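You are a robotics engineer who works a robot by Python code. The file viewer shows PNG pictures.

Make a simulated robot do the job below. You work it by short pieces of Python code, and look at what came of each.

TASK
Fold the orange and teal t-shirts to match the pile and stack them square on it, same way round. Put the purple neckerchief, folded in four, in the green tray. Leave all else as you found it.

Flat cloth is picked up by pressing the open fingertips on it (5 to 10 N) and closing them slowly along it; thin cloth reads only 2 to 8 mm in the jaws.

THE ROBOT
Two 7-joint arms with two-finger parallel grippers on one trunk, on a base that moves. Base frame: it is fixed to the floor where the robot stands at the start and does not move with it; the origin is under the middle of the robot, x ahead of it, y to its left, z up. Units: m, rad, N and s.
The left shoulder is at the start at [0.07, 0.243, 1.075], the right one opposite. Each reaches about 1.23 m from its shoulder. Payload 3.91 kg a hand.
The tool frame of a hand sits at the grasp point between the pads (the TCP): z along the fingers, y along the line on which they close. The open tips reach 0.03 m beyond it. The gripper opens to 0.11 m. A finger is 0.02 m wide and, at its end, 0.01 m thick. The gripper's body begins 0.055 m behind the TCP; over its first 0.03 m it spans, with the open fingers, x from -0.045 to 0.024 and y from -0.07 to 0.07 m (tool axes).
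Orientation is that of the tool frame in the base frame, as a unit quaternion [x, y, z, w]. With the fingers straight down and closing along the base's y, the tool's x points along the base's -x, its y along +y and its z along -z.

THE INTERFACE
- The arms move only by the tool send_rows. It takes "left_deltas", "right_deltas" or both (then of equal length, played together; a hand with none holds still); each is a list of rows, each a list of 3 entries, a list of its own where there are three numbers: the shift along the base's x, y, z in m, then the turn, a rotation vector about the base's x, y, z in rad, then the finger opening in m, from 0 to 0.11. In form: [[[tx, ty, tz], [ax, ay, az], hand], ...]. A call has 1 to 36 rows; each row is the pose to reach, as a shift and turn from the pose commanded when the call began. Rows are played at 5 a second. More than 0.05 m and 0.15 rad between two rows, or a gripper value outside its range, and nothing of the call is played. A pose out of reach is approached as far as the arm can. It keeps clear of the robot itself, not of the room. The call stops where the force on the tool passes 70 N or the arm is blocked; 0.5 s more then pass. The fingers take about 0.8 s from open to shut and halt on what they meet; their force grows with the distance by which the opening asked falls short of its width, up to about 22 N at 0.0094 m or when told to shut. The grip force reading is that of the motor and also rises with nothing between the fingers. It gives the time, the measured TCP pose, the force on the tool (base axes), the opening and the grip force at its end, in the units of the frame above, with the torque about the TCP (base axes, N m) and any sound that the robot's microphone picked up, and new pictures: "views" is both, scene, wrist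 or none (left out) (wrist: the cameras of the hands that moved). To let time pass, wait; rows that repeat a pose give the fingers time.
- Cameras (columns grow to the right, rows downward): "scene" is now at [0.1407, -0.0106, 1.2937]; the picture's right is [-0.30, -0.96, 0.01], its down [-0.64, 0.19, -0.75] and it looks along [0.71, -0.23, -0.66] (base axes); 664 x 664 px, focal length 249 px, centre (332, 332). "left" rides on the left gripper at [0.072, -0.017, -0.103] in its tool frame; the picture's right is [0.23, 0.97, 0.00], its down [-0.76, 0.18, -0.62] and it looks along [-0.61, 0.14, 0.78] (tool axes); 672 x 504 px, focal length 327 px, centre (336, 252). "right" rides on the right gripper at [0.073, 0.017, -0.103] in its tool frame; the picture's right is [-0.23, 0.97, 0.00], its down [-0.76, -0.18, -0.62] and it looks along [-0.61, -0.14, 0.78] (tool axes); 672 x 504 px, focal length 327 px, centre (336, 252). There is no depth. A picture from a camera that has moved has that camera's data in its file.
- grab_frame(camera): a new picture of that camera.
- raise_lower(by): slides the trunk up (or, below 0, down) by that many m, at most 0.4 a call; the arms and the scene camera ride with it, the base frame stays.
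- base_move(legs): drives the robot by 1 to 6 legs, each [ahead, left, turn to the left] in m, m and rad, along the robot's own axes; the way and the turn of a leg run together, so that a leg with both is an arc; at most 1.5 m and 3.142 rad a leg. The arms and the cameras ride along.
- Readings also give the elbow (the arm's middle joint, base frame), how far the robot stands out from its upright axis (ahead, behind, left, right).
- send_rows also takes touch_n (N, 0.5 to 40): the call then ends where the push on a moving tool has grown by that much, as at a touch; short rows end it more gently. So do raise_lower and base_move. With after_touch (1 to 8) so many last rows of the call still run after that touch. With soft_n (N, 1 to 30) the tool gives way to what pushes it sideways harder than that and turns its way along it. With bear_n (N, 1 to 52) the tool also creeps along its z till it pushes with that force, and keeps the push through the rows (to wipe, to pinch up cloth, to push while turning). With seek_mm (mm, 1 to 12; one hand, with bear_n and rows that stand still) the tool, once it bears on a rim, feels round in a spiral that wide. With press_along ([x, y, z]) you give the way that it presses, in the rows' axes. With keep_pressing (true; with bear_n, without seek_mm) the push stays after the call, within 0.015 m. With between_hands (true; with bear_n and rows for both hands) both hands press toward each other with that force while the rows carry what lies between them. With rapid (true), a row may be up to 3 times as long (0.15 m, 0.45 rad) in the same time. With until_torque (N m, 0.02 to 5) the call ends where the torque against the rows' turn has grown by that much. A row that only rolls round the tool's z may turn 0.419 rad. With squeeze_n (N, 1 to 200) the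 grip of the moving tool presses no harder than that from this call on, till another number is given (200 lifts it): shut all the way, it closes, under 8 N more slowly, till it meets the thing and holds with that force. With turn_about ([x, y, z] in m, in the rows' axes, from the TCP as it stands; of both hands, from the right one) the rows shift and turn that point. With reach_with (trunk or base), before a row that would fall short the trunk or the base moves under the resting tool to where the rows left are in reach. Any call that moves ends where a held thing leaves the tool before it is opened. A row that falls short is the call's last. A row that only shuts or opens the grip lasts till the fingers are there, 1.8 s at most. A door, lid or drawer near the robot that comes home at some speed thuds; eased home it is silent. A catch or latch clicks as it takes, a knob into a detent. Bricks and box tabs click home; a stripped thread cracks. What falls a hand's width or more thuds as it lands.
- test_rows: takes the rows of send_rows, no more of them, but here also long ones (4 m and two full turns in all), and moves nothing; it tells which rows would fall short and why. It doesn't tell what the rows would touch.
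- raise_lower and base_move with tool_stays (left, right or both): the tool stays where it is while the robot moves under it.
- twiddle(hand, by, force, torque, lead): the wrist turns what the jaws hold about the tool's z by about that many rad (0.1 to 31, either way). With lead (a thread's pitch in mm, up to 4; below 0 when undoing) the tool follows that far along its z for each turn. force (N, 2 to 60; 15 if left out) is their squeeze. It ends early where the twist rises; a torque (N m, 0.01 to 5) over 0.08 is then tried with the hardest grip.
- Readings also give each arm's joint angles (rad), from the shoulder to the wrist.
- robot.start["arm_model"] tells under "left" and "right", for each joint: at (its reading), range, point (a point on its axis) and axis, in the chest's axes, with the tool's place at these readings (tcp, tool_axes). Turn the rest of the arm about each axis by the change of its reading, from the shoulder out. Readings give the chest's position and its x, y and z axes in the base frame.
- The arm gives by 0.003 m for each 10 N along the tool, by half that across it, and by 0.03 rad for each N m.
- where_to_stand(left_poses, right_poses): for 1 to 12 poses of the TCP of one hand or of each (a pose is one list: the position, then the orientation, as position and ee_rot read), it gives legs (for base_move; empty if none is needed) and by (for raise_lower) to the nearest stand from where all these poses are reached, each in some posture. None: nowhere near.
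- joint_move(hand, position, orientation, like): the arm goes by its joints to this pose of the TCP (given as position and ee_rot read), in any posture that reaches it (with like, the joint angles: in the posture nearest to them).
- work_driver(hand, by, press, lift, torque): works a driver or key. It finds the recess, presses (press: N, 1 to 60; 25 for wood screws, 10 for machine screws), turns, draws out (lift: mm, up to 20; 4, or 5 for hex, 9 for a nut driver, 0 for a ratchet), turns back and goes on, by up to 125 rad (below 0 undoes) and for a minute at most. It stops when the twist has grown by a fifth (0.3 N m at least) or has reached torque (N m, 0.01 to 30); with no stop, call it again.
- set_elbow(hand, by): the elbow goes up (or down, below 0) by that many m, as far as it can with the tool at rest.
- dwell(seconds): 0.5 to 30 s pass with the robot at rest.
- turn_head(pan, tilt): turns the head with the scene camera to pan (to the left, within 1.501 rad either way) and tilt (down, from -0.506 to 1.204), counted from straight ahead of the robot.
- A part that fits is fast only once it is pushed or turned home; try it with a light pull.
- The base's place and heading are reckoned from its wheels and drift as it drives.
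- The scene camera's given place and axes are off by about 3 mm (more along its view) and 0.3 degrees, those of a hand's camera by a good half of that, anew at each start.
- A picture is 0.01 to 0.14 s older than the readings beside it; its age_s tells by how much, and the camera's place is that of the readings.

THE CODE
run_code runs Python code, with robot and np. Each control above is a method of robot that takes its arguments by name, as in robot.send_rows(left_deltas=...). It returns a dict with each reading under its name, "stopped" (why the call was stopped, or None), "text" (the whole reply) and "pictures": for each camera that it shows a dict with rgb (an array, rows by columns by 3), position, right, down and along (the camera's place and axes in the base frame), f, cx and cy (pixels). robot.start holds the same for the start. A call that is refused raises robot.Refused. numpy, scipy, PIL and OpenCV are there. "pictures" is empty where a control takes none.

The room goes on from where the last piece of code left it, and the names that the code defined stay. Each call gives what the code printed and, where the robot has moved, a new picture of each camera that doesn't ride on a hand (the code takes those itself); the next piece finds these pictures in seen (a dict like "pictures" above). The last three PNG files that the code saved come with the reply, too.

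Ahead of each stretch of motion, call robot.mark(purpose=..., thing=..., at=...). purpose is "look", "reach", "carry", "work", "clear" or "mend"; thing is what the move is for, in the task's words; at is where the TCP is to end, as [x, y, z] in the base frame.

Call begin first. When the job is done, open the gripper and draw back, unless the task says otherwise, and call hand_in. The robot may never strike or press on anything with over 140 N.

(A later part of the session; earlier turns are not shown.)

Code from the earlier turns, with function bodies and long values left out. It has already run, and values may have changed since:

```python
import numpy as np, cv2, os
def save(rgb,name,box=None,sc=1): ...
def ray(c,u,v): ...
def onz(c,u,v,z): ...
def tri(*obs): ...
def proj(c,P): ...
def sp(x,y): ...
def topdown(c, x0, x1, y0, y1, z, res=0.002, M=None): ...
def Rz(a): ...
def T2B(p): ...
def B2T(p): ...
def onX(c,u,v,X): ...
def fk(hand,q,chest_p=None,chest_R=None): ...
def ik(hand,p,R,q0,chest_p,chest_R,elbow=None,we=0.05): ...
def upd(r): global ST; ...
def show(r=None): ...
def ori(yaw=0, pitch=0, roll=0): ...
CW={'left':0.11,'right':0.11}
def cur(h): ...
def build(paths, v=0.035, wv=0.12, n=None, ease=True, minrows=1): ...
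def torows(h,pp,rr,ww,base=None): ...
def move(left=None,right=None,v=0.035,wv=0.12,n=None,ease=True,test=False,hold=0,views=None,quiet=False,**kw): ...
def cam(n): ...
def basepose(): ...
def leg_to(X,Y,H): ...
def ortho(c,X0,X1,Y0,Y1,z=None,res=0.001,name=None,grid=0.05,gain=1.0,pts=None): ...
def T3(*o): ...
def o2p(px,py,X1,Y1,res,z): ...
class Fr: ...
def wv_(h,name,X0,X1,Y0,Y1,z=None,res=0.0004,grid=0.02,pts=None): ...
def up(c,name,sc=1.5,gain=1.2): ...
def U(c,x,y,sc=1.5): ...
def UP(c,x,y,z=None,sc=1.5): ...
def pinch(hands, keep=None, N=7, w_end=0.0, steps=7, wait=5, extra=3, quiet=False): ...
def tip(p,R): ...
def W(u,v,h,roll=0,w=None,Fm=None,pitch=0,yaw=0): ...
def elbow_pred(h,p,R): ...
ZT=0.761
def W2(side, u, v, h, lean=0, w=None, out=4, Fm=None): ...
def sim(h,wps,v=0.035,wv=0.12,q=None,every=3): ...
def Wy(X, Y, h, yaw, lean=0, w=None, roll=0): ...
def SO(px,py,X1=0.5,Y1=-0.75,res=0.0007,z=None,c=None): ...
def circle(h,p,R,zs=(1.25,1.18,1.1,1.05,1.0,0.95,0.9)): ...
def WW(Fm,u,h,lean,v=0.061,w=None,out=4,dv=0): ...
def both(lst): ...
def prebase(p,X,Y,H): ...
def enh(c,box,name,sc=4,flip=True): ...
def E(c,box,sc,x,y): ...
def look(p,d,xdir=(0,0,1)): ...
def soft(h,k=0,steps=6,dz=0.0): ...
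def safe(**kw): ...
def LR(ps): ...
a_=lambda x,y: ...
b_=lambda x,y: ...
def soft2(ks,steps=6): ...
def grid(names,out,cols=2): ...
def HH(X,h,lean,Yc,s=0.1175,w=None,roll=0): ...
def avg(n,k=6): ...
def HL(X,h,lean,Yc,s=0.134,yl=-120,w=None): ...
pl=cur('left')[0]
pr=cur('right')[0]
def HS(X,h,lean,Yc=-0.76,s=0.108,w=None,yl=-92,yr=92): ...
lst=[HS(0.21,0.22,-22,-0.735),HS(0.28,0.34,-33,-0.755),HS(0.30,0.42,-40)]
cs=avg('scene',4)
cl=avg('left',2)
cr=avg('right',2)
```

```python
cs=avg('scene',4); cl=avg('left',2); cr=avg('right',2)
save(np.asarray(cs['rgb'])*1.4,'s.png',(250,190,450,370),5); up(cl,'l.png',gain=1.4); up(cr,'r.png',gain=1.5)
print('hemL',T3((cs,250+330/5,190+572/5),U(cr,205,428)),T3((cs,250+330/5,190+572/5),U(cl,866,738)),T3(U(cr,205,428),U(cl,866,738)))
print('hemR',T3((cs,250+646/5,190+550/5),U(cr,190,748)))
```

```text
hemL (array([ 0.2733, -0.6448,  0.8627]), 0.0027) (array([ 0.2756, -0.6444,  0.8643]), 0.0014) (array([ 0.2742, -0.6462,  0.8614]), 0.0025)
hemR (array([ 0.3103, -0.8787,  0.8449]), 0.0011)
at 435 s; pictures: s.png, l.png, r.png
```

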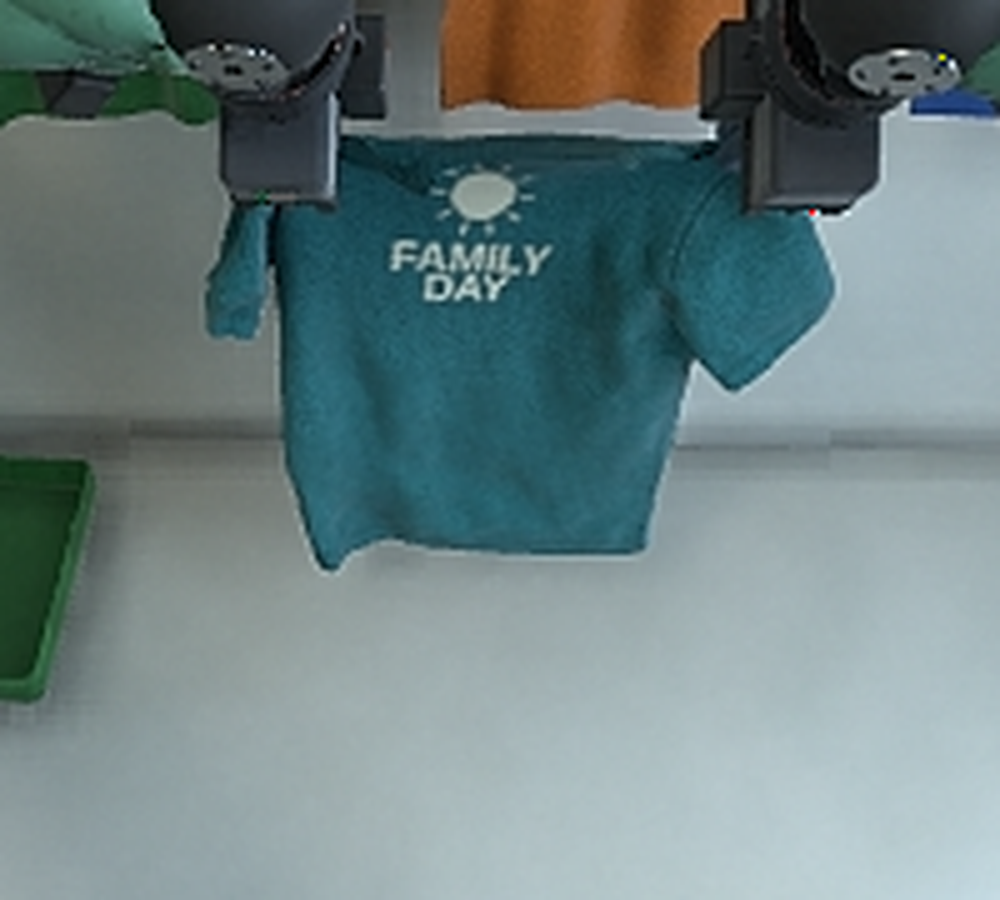

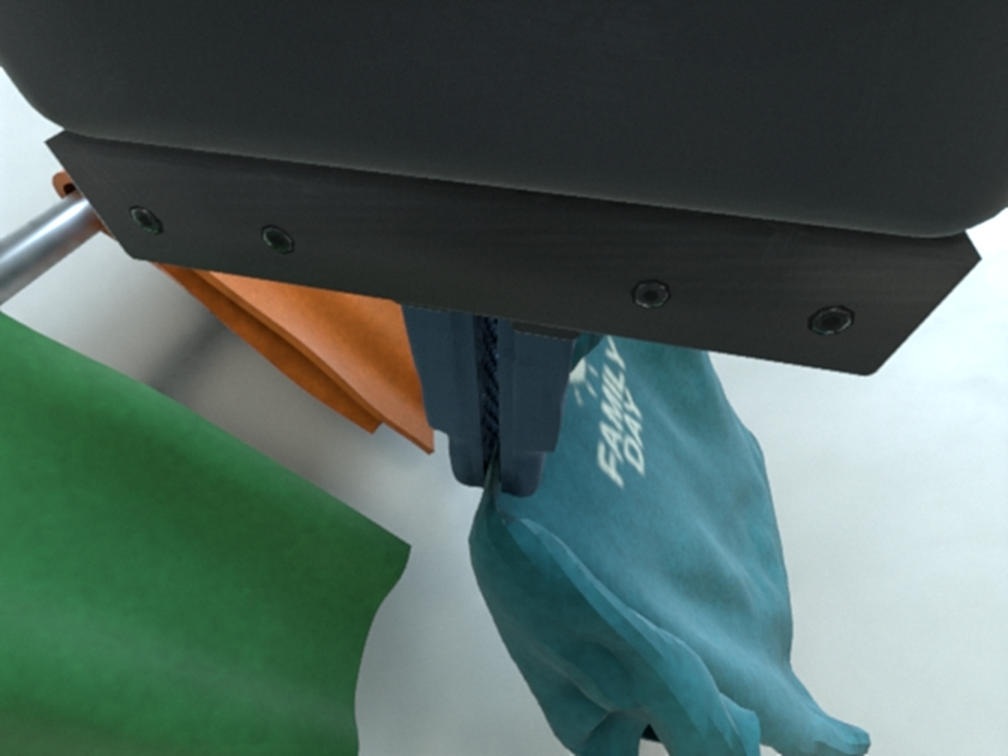

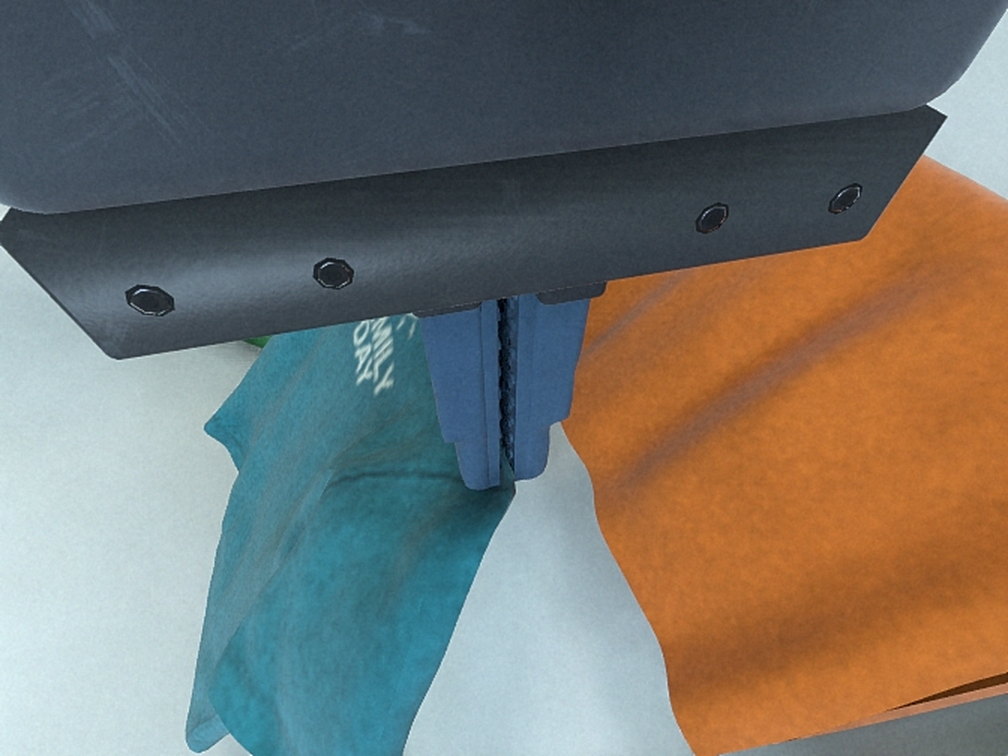

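```python
def HS2(X,h,lean,dl=0,Yc=-0.76,s=0.106,w=None): return Wy(X,Yc+s,h+dl,-92,lean,w,-3),Wy(X,Yc-s,h,92,lean,w,3)
robot.mark(purpose='carry',thing='teal t-shirt',at=list(T2B(np.array([0.05,-0.76,0.80]))))
lst=[HS2(0.35,0.38,-52,0.004),HS2(0.392,0.347,-58,0.008),HS2(0.345,0.322,-56,0.015),HS2(0.295,0.28,-53,0.015),HS2(0.20,0.18,-46,0.005),HS2(0.11,0.08,-38),HS2(0.062,0.03,-32)]
print('green towel corner',T3(U(cl,410,546),(cs,250+213/5,190+120/5)))
move(**both(lst),v=0.03,test=True)
```

```text
green towel corner (array([ 0.2809, -0.6055,  1.2134]), 0.0036)
23 every row is in reach
at 435 s; pictures: scene
```

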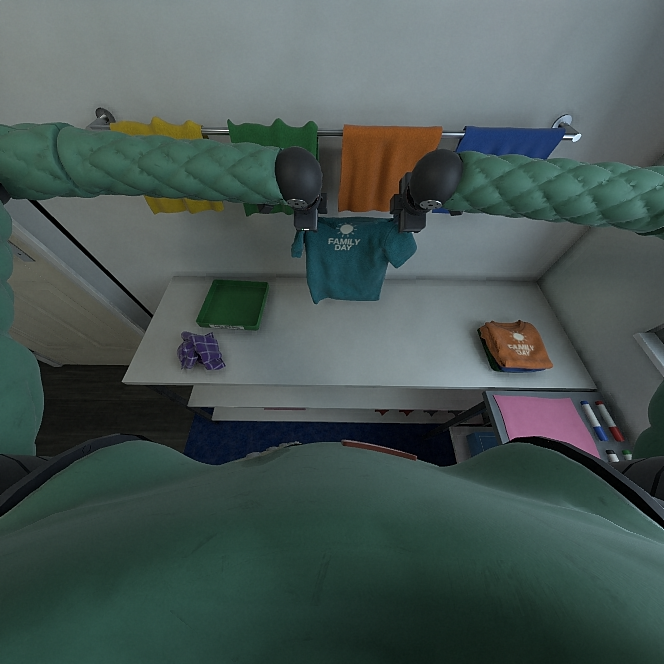

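```python
print('green',T3(U(cl,410,546),(cs,318,212.5)),'orange',T3(U(cl,432,452),(cs,338.5,210.5)),'orangeR',T3(U(cr,563,425),U(cl,432,452)))
for X,h,l in[(0.35,0.384,-52),(0.392,0.355,-58),(0.345,0.337,-56)]:
    p,R,_=Wy(X,-0.654,h,-92,l,None,-3)
    print([ (p+R@np.array(q)).round(3).tolist() for q in[(0,0.015,0.03),(0,0.02,-0.02),(0,0.07,-0.055),(0,0.08,-0.12)]])
```

```text
green (array([ 0.405 , -0.6593,  1.1326]), 0.0022) orange (array([ 0.4192, -0.7205,  1.1294]), 0.0028) orangeR (array([ 0.4583, -0.7488,  1.099 ]), 0.0004)
[[0.359, -0.655, 1.157], [0.323, -0.652, 1.192], [0.326, -0.652, 1.252], [0.281, -0.649, 1.3]]
[[0.4, -0.655, 1.129], [0.36, -0.652, 1.159], [0.357, -0.652, 1.22], [0.307, -0.649, 1.263]]
[[0.353, -0.655, 1.11], [0.315, -0.652, 1.143], [0.314, -0.652, 1.204], [0.265, -0.649, 1.248]]
at 435 s; pictures: none, as the robot has not moved
```

```python
lst=[HS2(0.342,0.38,-48,0.002),HS2(0.372,0.343,-54,0.004),HS2(0.328,0.32,-53,0.014),HS2(0.28,0.278,-50,0.014),HS2(0.19,0.18,-44,0.005),HS2(0.10,0.08,-37),HS2(0.058,0.032,-32)]
safe(**both(lst),v=0.03)
cs=avg('scene',6); ortho(cs,0.0,0.48,-1.05,-0.45,ZT+0.008,0.0006,'o.png',gain=1.5)
cl=avg('left',2); cr=avg('right',2); up(cl,'l.png',gain=1.4); up(cr,'r.png',gain=1.5)
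```

```text
left T [ 0.0432 -0.6528  0.8184] z [ 0.53 -0.05 -0.85] y [ 0.85 -0.04  0.53] w 0.0031 F [-0.1, -0.2, -0.4] g 3.3 elb [ 0.04 -0.18  1.13] q [ 1.06  0.6  -2.03  2.24  0.19 -1.46  0.33]
right T [ 0.0419 -0.867   0.8196] z [ 0.53  0.05 -0.85] y [-0.85 -0.04 -0.53] w 0.0024 F [0.6, -0.2, -0.2] g 21.9 elb [-0.06 -1.35  1.15] q [ 0.96  0.91 -1.94  2.31  0.09 -1.3   0.17]
stopped None t 440.8 trunk [-0.816, 0.124] out [0.57, 0.27, 0.61, 0.74]
at 441 s; pictures: scene, o.png, l.png, r.png
```

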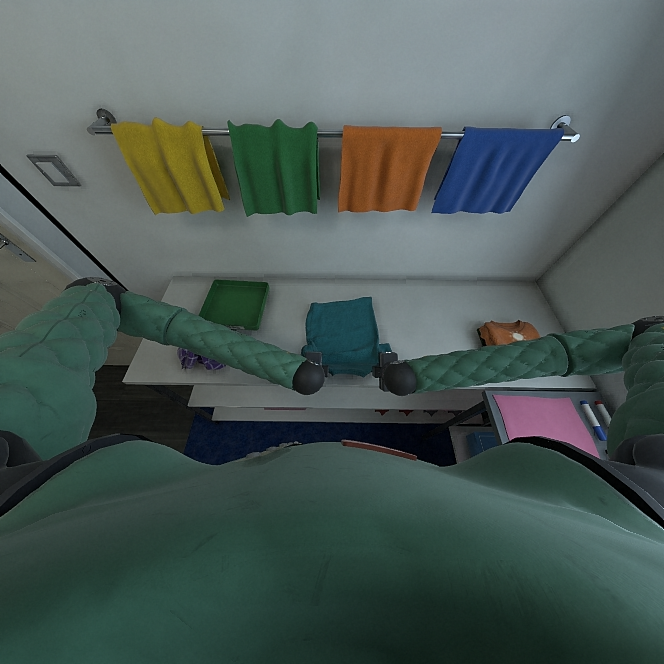

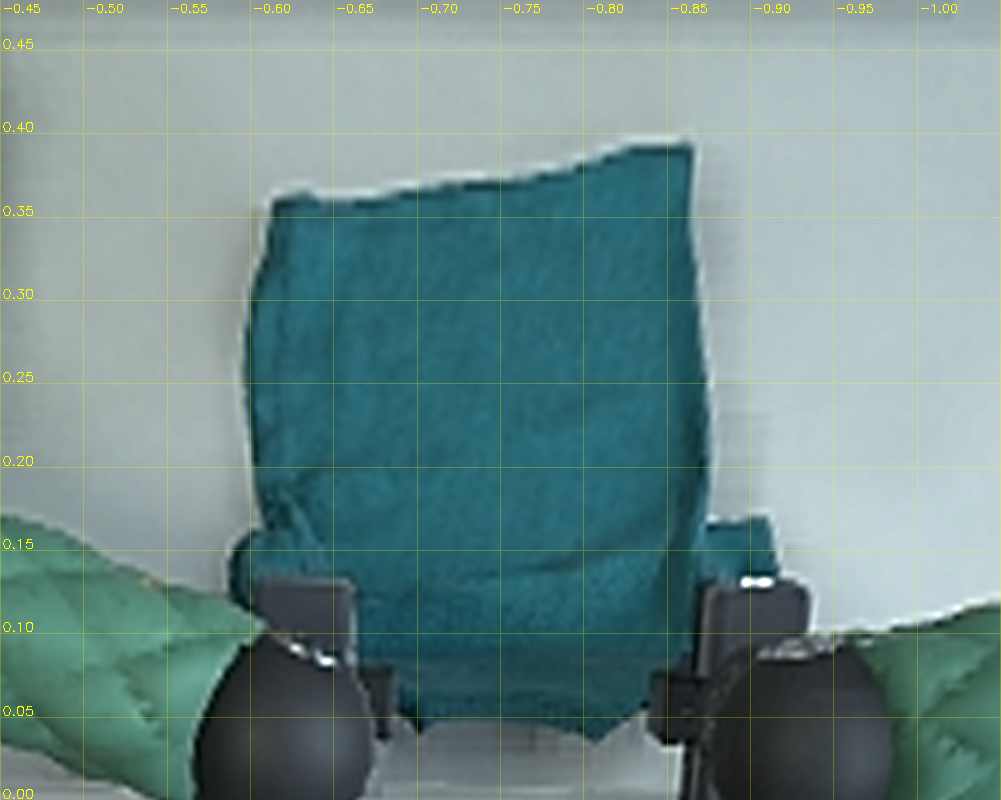

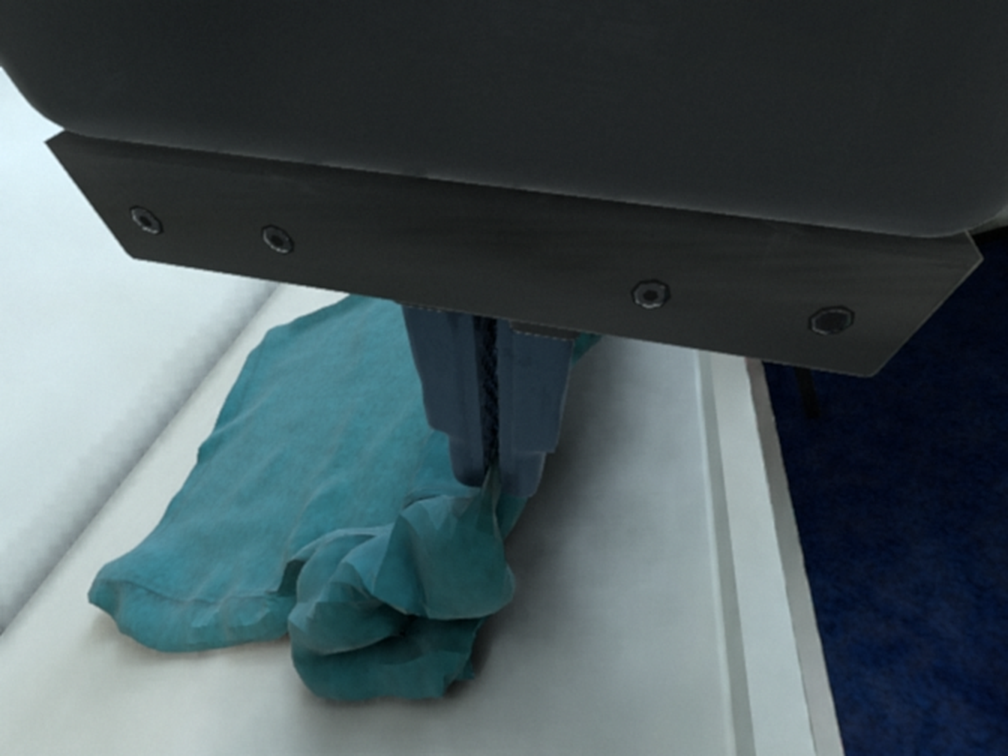

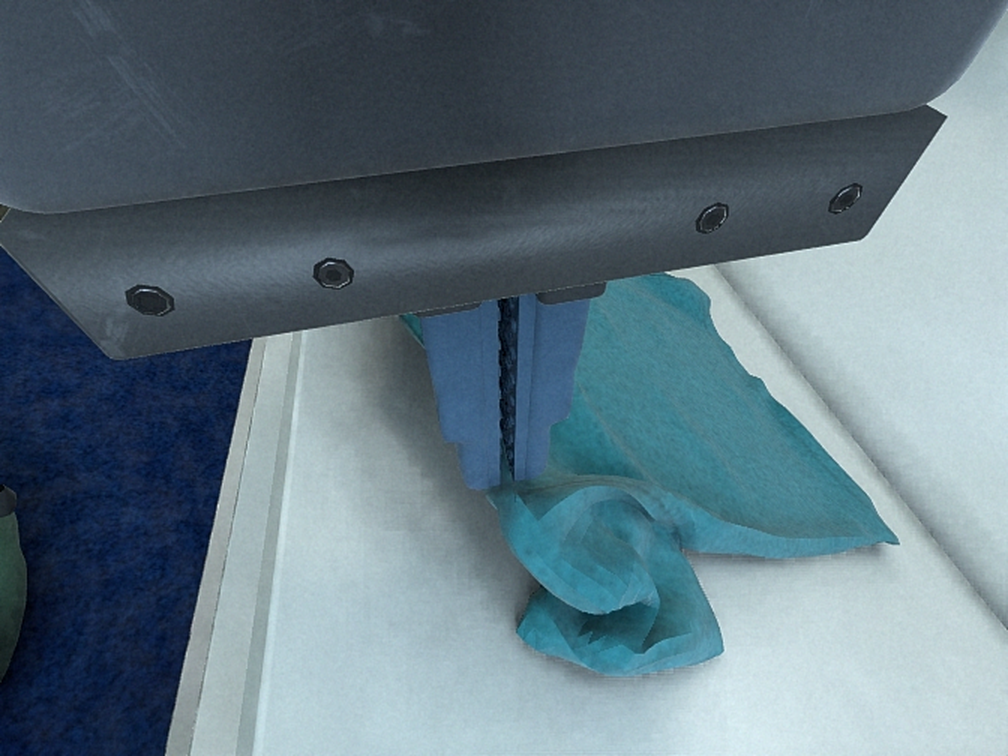

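```python
safe(**both([HS2(0.05,0.015,-30)]),n=3,quiet=True)
move(**both([HS2(0.048,0.016,-30,w=0.026)]),n=3,quiet=True)
robot.mark(purpose='reach',thing='teal t-shirt sleeves',at=list(T2B(np.array([0.11,-0.76,0.85]))))
safe(left=[Wy(0.03,-0.65,0.06,-90,-26,0.03,-3),Wy(0.09,-0.615,0.11,-70,-8,0.04,-3)],right=[Wy(0.03,-0.87,0.06,90,-26,0.03,3),Wy(0.09,-0.90,0.11,70,-8,0.04,3)],v=0.03)
cs=avg('scene',6); ortho(cs,0.0,0.48,-1.05,-0.45,ZT+0.008,0.0006,'o.png',gain=1.5)
cl=avg('left',4); cr=avg('right',4); up(cl,'l.png',gain=1.4); up(cr,'r.png',gain=1.4)
```

```text
left T [ 0.0857 -0.6139  0.9011] z [ 0.14 -0.05 -0.99] y [0.93 0.34 0.11] w 0.04 F [-0.2, -0.1, 0.0] g 0.0 elb [ 0.03 -0.11  1.19] q [ 1.13  0.75 -1.76  2.26  0.86 -1.37  0.38]
right T [ 0.0849 -0.9012  0.9004] z [ 0.14  0.05 -0.99] y [-0.93  0.35 -0.11] w 0.0403 F [0.3, -0.3, -0.3] g 0.1 elb [-0.06 -1.38  1.22] q [ 1.11  1.   -1.74  2.31  0.86 -1.27  0.21]
stopped None t 446.1 trunk [-0.816, 0.124] out [0.56, 0.27, 0.67, 0.76]
at 446 s; pictures: scene, o.png, l.png, r.png
```

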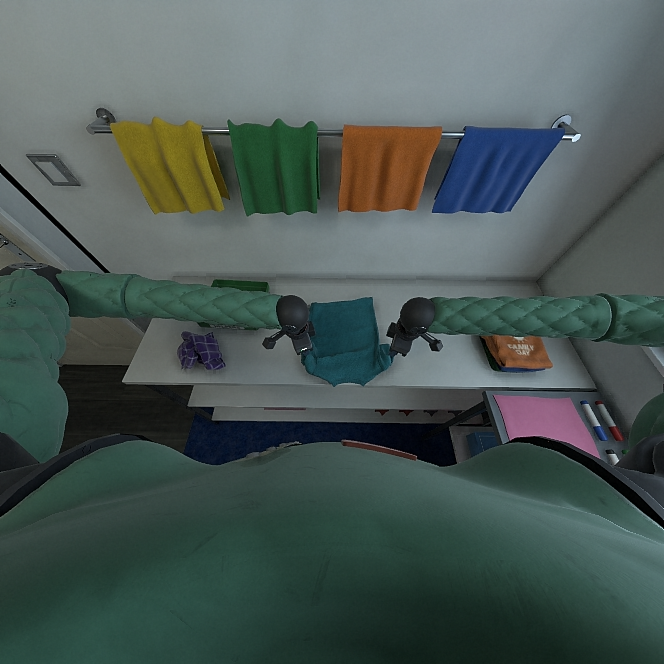

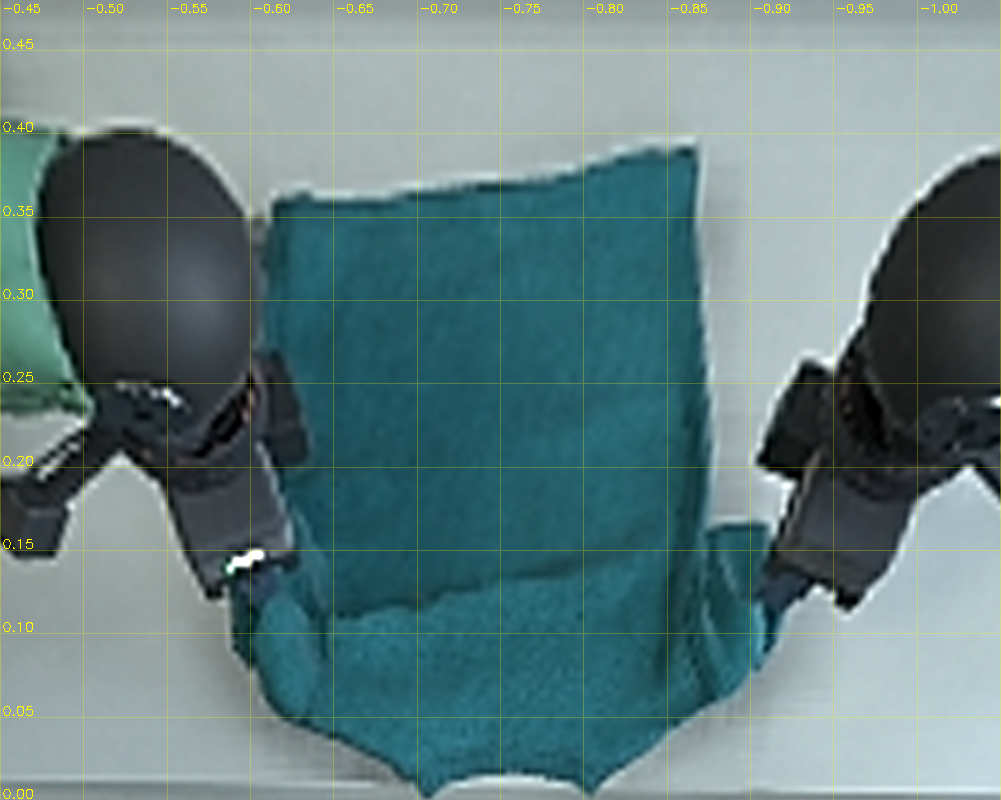

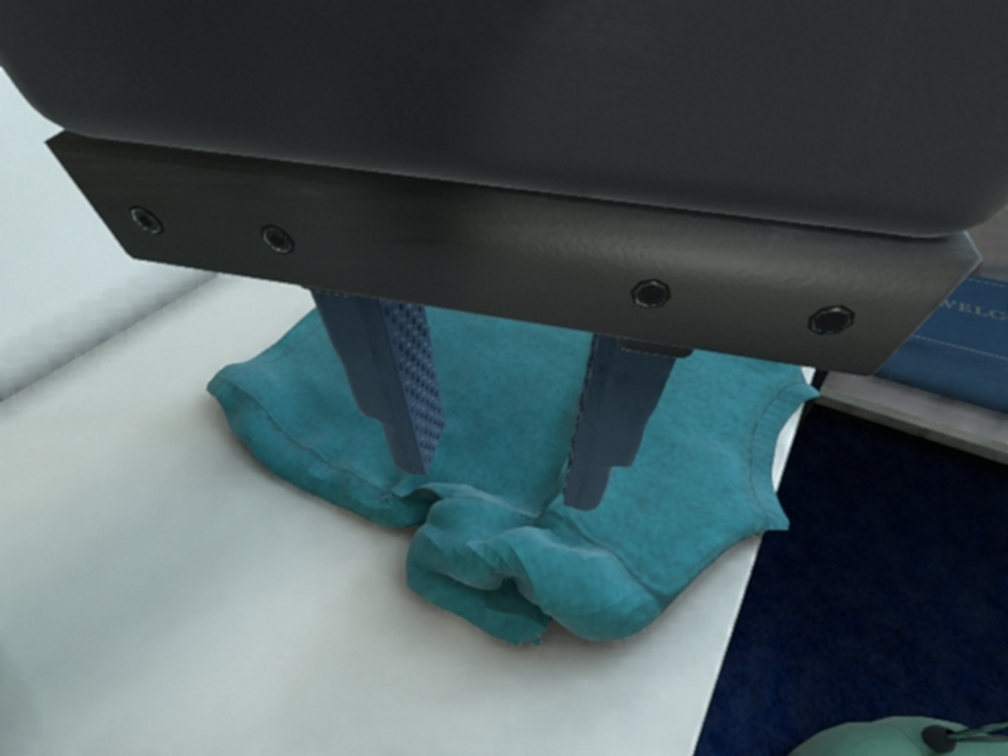

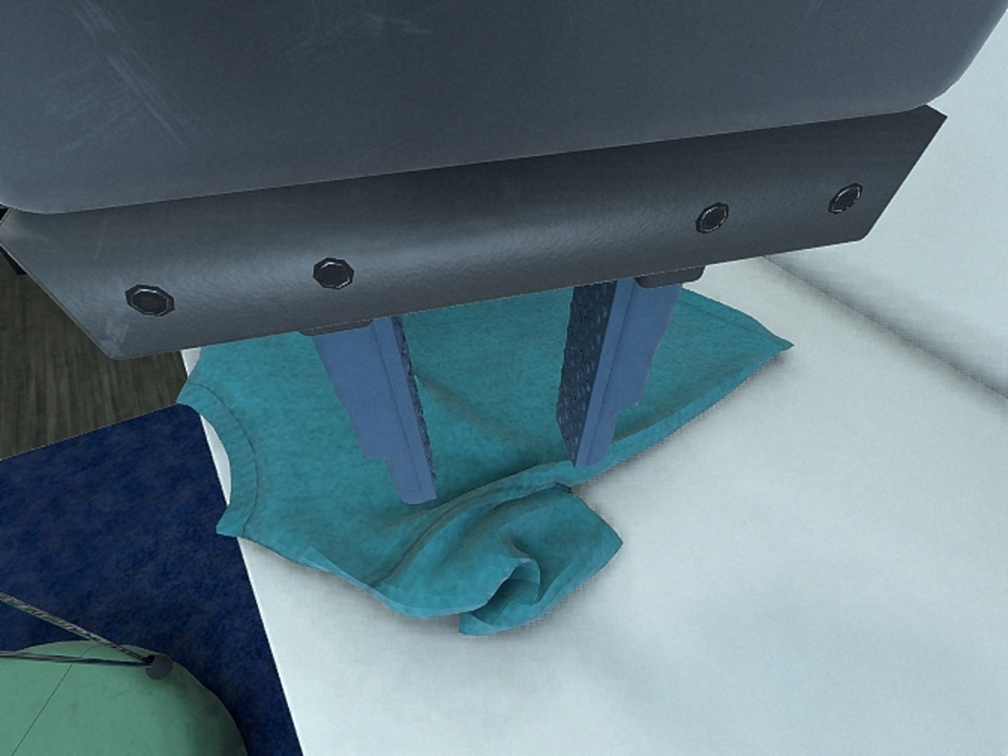

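```python
bl=(250,300,470,450); br=(230,290,440,440)
enh(cl,bl,'l.png',4.5); enh(cr,br,'r.png',4.5)
for n,p in dict(tip=(540,642),low=(409,590),roll=(600,640),roll2=(500,588),sh=(660,608),col=(789,528),col2=(820,393),hem=(207,388),pit=(425,527)).items(): print('L',n,UP(cl,*p,ZT+0.004),UP(cl,*p,ZT+0.025))
for n,p in dict(tip=(459,632),low=(622,542),e=(545,612),roll=(480,608),roll2=(535,560),sh=(378,590),col=(216,532),col2=(177,402),hem=(794,346),pit=(572,490)).items(): print('R',n,UP(cr,*p,ZT+0.004),UP(cr,*p,ZT+0.025))
```

```text
L tip [ 0.0744 -0.602   0.765 ] [ 0.0706 -0.5969  0.786 ]
L low [ 0.1385 -0.5891  0.765 ] [ 0.1289 -0.5852  0.786 ]
L roll [ 0.053  -0.6161  0.765 ] [ 0.0511 -0.6098  0.786 ]
L roll2 [ 0.1019 -0.6123  0.765 ] [ 0.0956 -0.6063  0.786 ]
L sh [ 0.0362 -0.6417  0.765 ] [ 0.0359 -0.633   0.786 ]
L col [-0.0026 -0.7089  0.765 ] [ 0.0006 -0.6941  0.786 ]
L col2 [ 0.0003 -0.8088  0.765 ] [ 0.0033 -0.7849  0.786 ]
L hem [ 0.3572 -0.6216  0.765 ] [ 0.3276 -0.6147  0.786 ]
L pit [ 0.1527 -0.6182  0.765 ] [ 0.1418 -0.6117  0.786 ]
R tip [ 0.0718 -0.9079  0.765 ] [ 0.068  -0.9135  0.786 ]
R low [ 0.1634 -0.9146  0.765 ] [ 0.1512 -0.9196  0.786 ]
R e [ 0.1089 -0.9211  0.765 ] [ 0.1017 -0.9255  0.786 ]
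R roll [ 0.0848 -0.9042  0.765 ] [ 0.0798 -0.9101  0.786 ]
R roll2 [ 0.1194 -0.8991  0.765 ] [ 0.1112 -0.9055  0.786 ]
R sh [ 0.0496 -0.8732  0.765 ] [ 0.0478 -0.8819  0.786 ]
R col [-0.0044 -0.8079  0.765 ] [-0.0012 -0.8226  0.786 ]
R col2 [-0.0056 -0.7112  0.765 ] [-0.0023 -0.7348  0.786 ]
R hem [ 0.3951 -0.8655  0.765 ] [ 0.3616 -0.8749  0.786 ]
R pit [ 0.1606 -0.8776  0.765 ] [ 0.1486 -0.8859  0.786 ]
at 446 s; pictures: l.png, r.png
```

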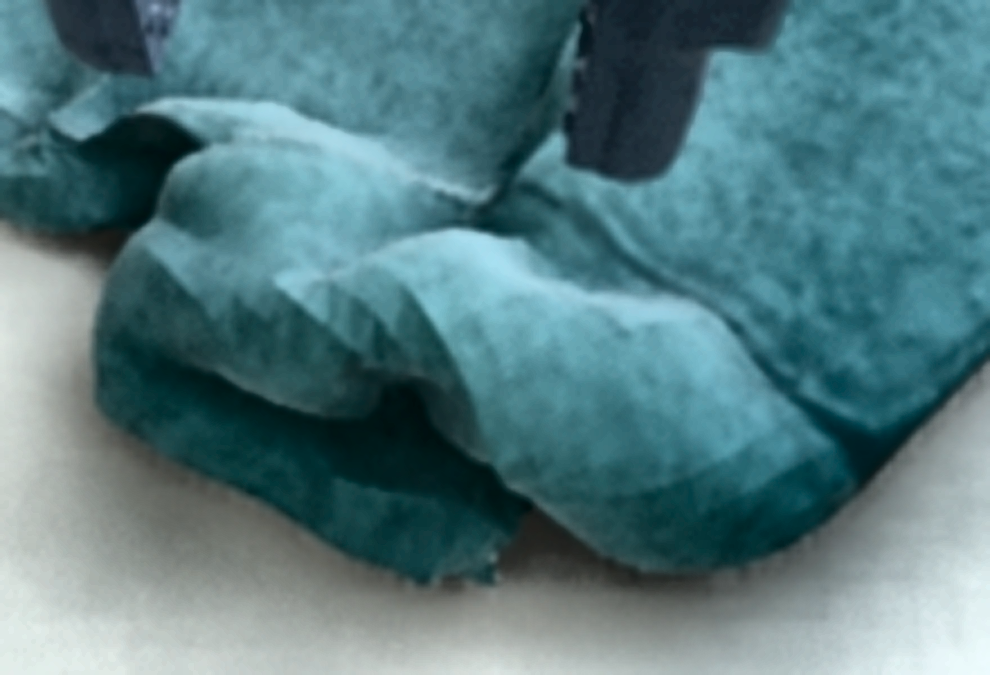

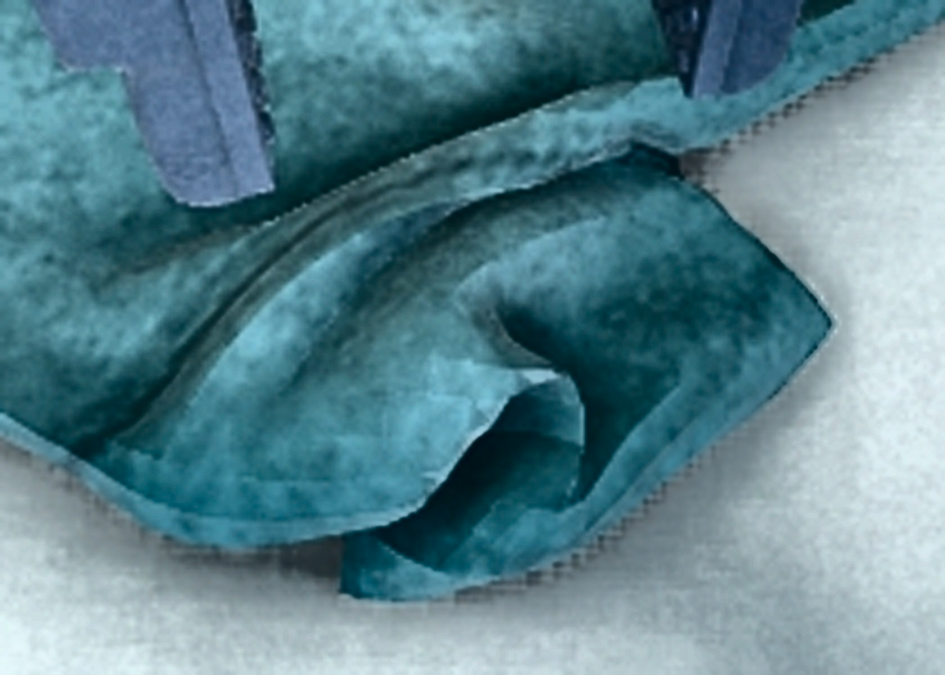

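```python
w=0.03; o=w/2+0.005
def FL(X,Y,h,yaw): d=Rz(np.radians(yaw))@[0,o,0]; return Wy(X+d[0],Y+d[1],h,yaw,0,w,3)
def FR(X,Y,h,yaw): d=Rz(np.radians(yaw))@[0,-o,0]; return Wy(X+d[0],Y+d[1],h,yaw,0,w,-3)
safe(left=[FL(0.091,-0.59,0.05,-5),FL(0.091,-0.596,0.02,8),FL(0.091,-0.605,0.011,10)],right=[FR(0.125,-0.925,0.05,10),FR(0.127,-0.917,0.02,0),FR(0.128,-0.911,0.011,-2)],v=0.025,wv=0.14)
cl=avg('left',3); cr=avg('right',3); enh(cl,(200,200,520,460),'l.png',3); enh(cr,(150,200,470,460),'r.png',3)
```

```text
left T [ 0.0875 -0.587   0.8015] z [-0.    0.05 -1.  ] y [-0.18  0.98  0.05] w 0.031 F [-0.1, 0.0, -0.1] g 0.0 elb [-0.03 -0.12  1.09] q [ 0.86  0.74 -1.58  2.08  0.85 -1.46  1.58]
right T [ 0.1274 -0.9297  0.8016] z [-0.   -0.05 -1.  ] y [ 0.04  1.   -0.05] w 0.0301 F [0.3, -0.4, 0.1] g 0.2 elb [-0.07 -1.35  1.16] q [ 0.92  0.93 -1.6   2.05  0.93 -1.33  1.26]
stopped None t 449.4 trunk [-0.816, 0.124] out [0.61, 0.27, 0.66, 0.74]
at 449 s; pictures: scene, l.png, r.png
```

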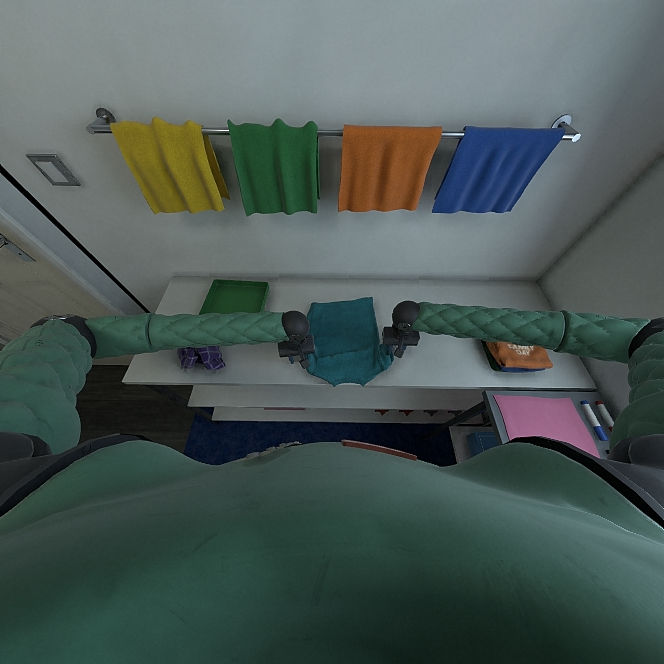

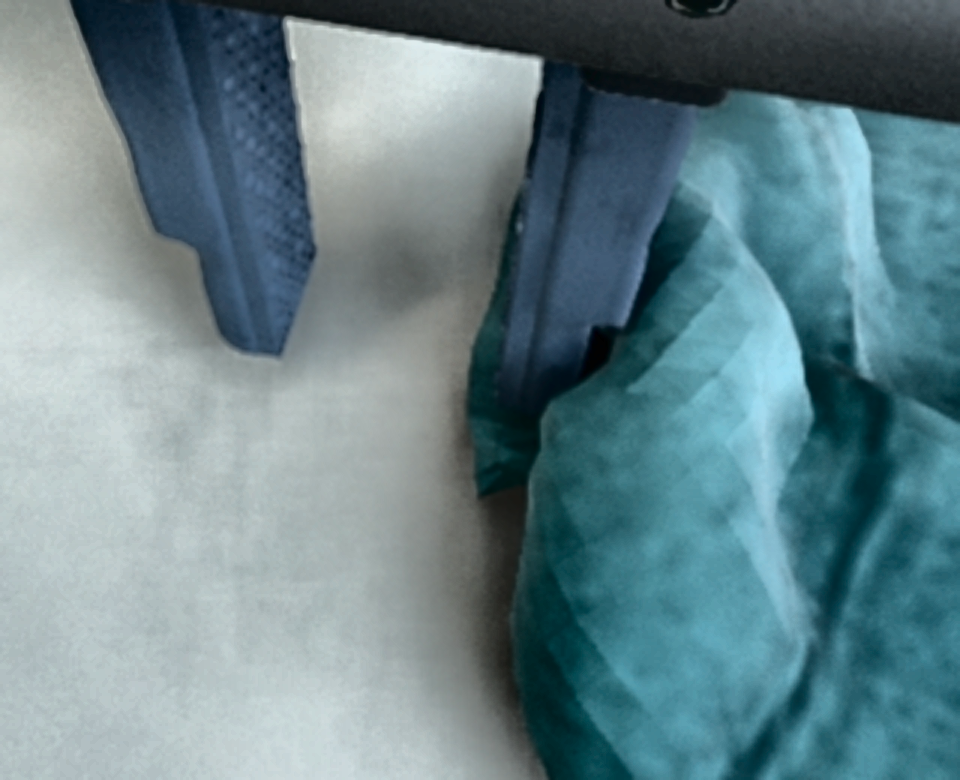

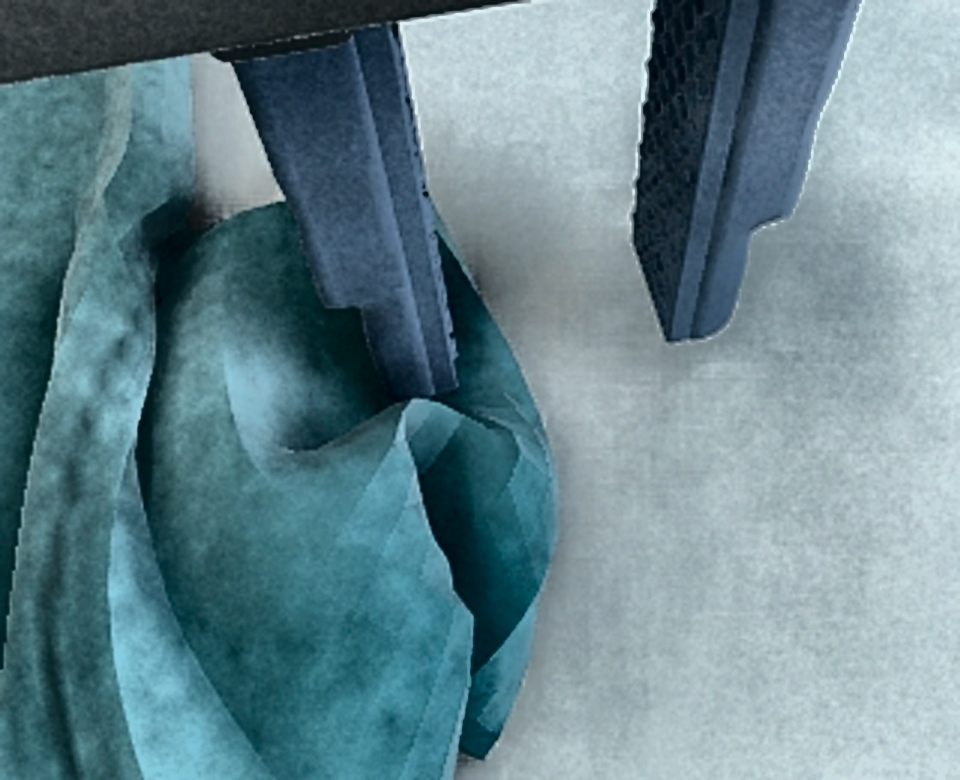

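```python
def drag(N=4,wait=4,n=9,**paths):
    out,_=build(paths,n=n); args={}
    for h,(pp,rr,ww) in out.items():
        pp=pp.copy(); pp[:,2]=cur(h)[0][2]
        rows=torows(h,pp,rr,ww,cur(h)); args[h+'_deltas']=[[[0,0,0],[0,0,0],CW[h]]]*wait+rows; CW[h]=float(ww[-1])
    r=upd(robot.send_rows(**args,bear_n=N)); show(); return r
robot.mark(purpose='work',thing='teal t-shirt sleeves',at=list(T2B(np.array([0.10,-0.53,0.795]))))
drag(left=[FL(0.094,-0.575,0.011,-8),FL(0.103,-0.546,0.011,-25)],right=[FR(0.129,-0.934,0.011,14),FR(0.135,-0.956,0.011,30)],N=4,wait=5,n=10)
cs=avg('scene',6); ortho(cs,0.0,0.48,-1.05,-0.45,ZT+0.008,0.0006,'o.png',gain=1.5)
cl=avg('left',2); cr=avg('right',2); up(cl,'l.png',gain=1.4); up(cr,'r.png',gain=1.4)
```

```text
left T [ 0.1116 -0.5292  0.7932] z [ 0.    0.05 -1.  ] y [0.43 0.9  0.04] w 0.0312 F [-0.6, -0.5, 3.6] g 0.2 elb [-0.04 -0.08  1.14] q [ 0.95  0.83 -1.67  2.05  0.9  -1.34  0.9 ]
right T [ 0.1447 -0.9721  0.7948] z [ 0.01 -0.05 -1.  ] y [-0.5   0.86 -0.05] w 0.0304 F [-0.7, 0.4, 2.4] g 0.1 elb [-0.08 -1.37  1.18] q [ 0.98  0.98 -1.67  2.01  0.96 -1.25  0.64]
stopped None t 452.9 trunk [-0.816, 0.124] out [0.62, 0.27, 0.7, 0.76]
at 453 s; pictures: scene, o.png, l.png, r.png
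```

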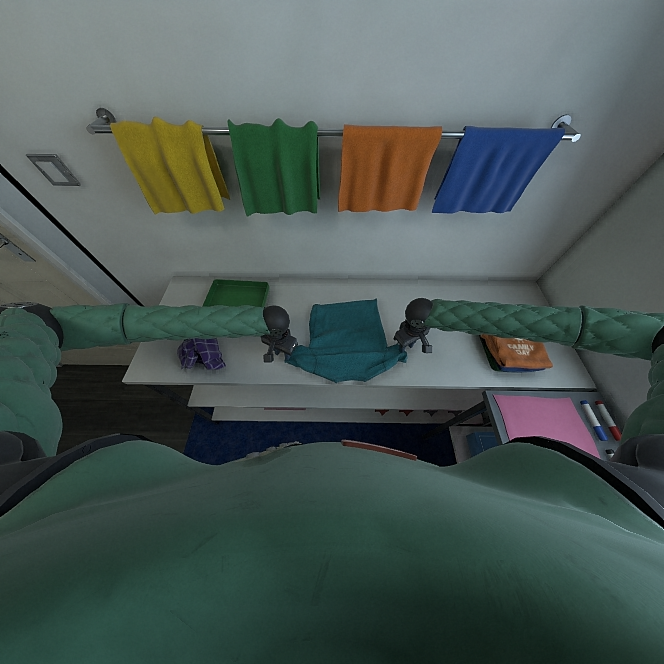

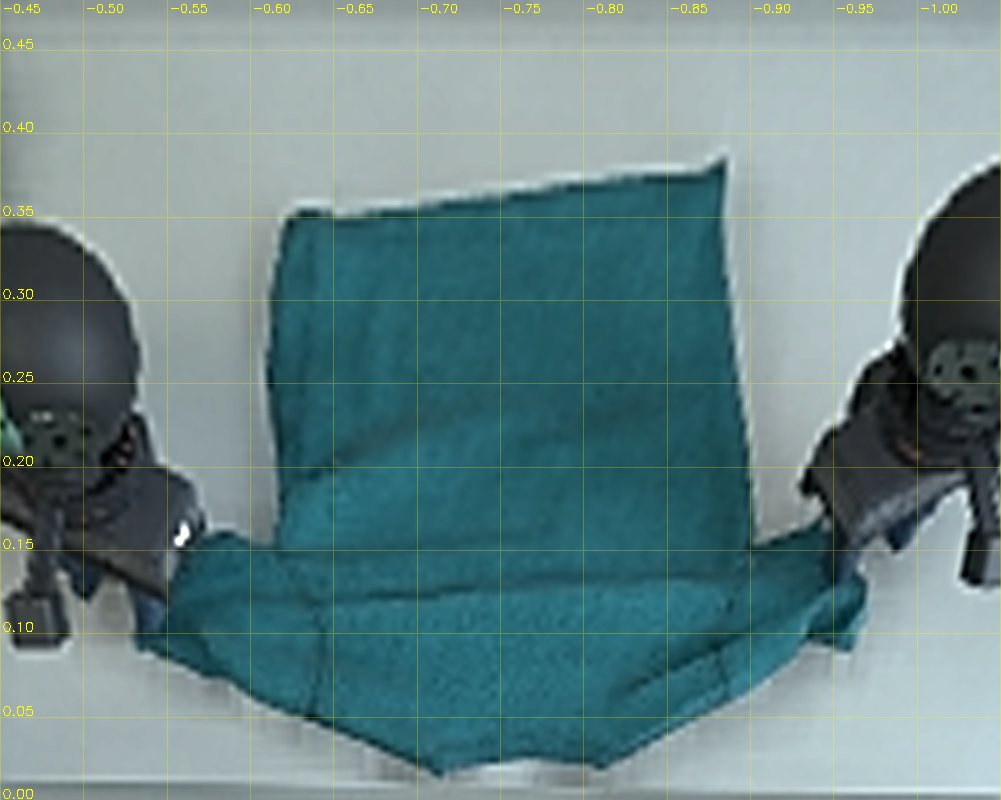

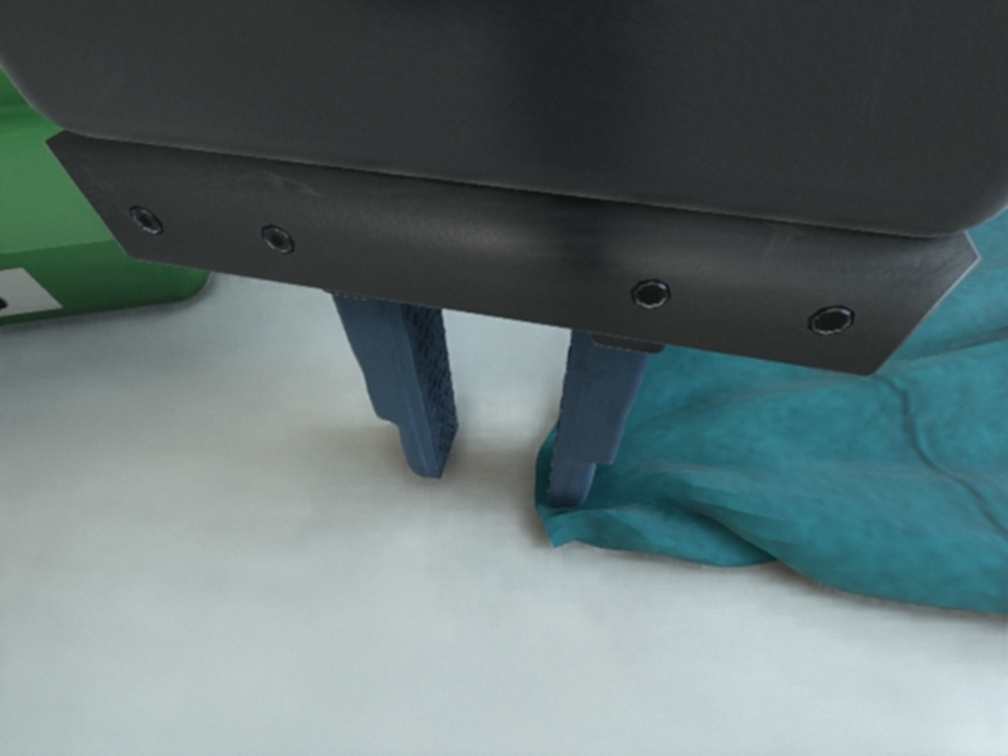

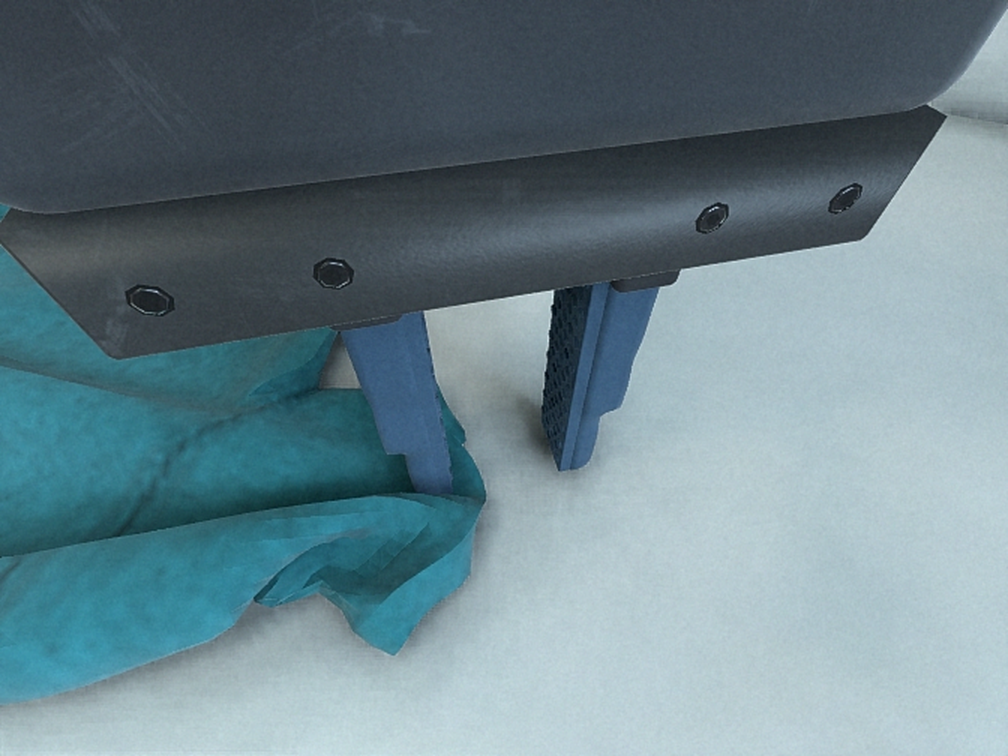

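```python
robot.mark(purpose='reach',thing='teal t-shirt hem',at=list(T2B(np.array([0.34,-0.75,0.85]))))
safe(left=[FL(0.105,-0.545,0.045,-25),Wy(0.22,-0.585,0.09,-50,-4,0.035),Wy(0.335,-0.625,0.07,-88,-6,0.035)],right=[FR(0.137,-0.958,0.045,30),Wy(0.25,-0.92,0.09,55,-4,0.035),Wy(0.365,-0.87,0.07,88,-6,0.035)],v=0.035,wv=0.14)
cs=avg('scene',6); ortho(cs,0.0,0.48,-1.05,-0.45,ZT+0.008,0.0006,'o.png',gain=1.5)
cl=avg('left',4); cr=avg('right',4); up(cl,'l.png',gain=1.4); up(cr,'r.png',gain=1.4)
```

```text
left T [ 0.3309 -0.625   0.86  ] z [ 0.11 -0.   -0.99] y [0.99 0.03 0.11] w 0.0341 F [-0.4, -0.1, 0.1] g 0.0 elb [ 0.09 -0.19  1.2 ] q [ 1.22  0.57 -1.7   1.7   1.1  -1.25 -0.31]
right T [ 0.3612 -0.8704  0.8603] z [ 0.11 -0.01 -0.99] y [-0.99  0.03 -0.11] w 0.0363 F [0.2, -0.3, 0.1] g 0.1 elb [ 0.06 -1.26  1.22] q [ 1.22  0.69 -1.69  1.66  1.14 -1.21 -0.46]
stopped None t 456.0 trunk [-0.816, 0.124] out [0.83, 0.27, 0.59, 0.65]
at 456 s; pictures: scene, o.png, l.png, r.png
```

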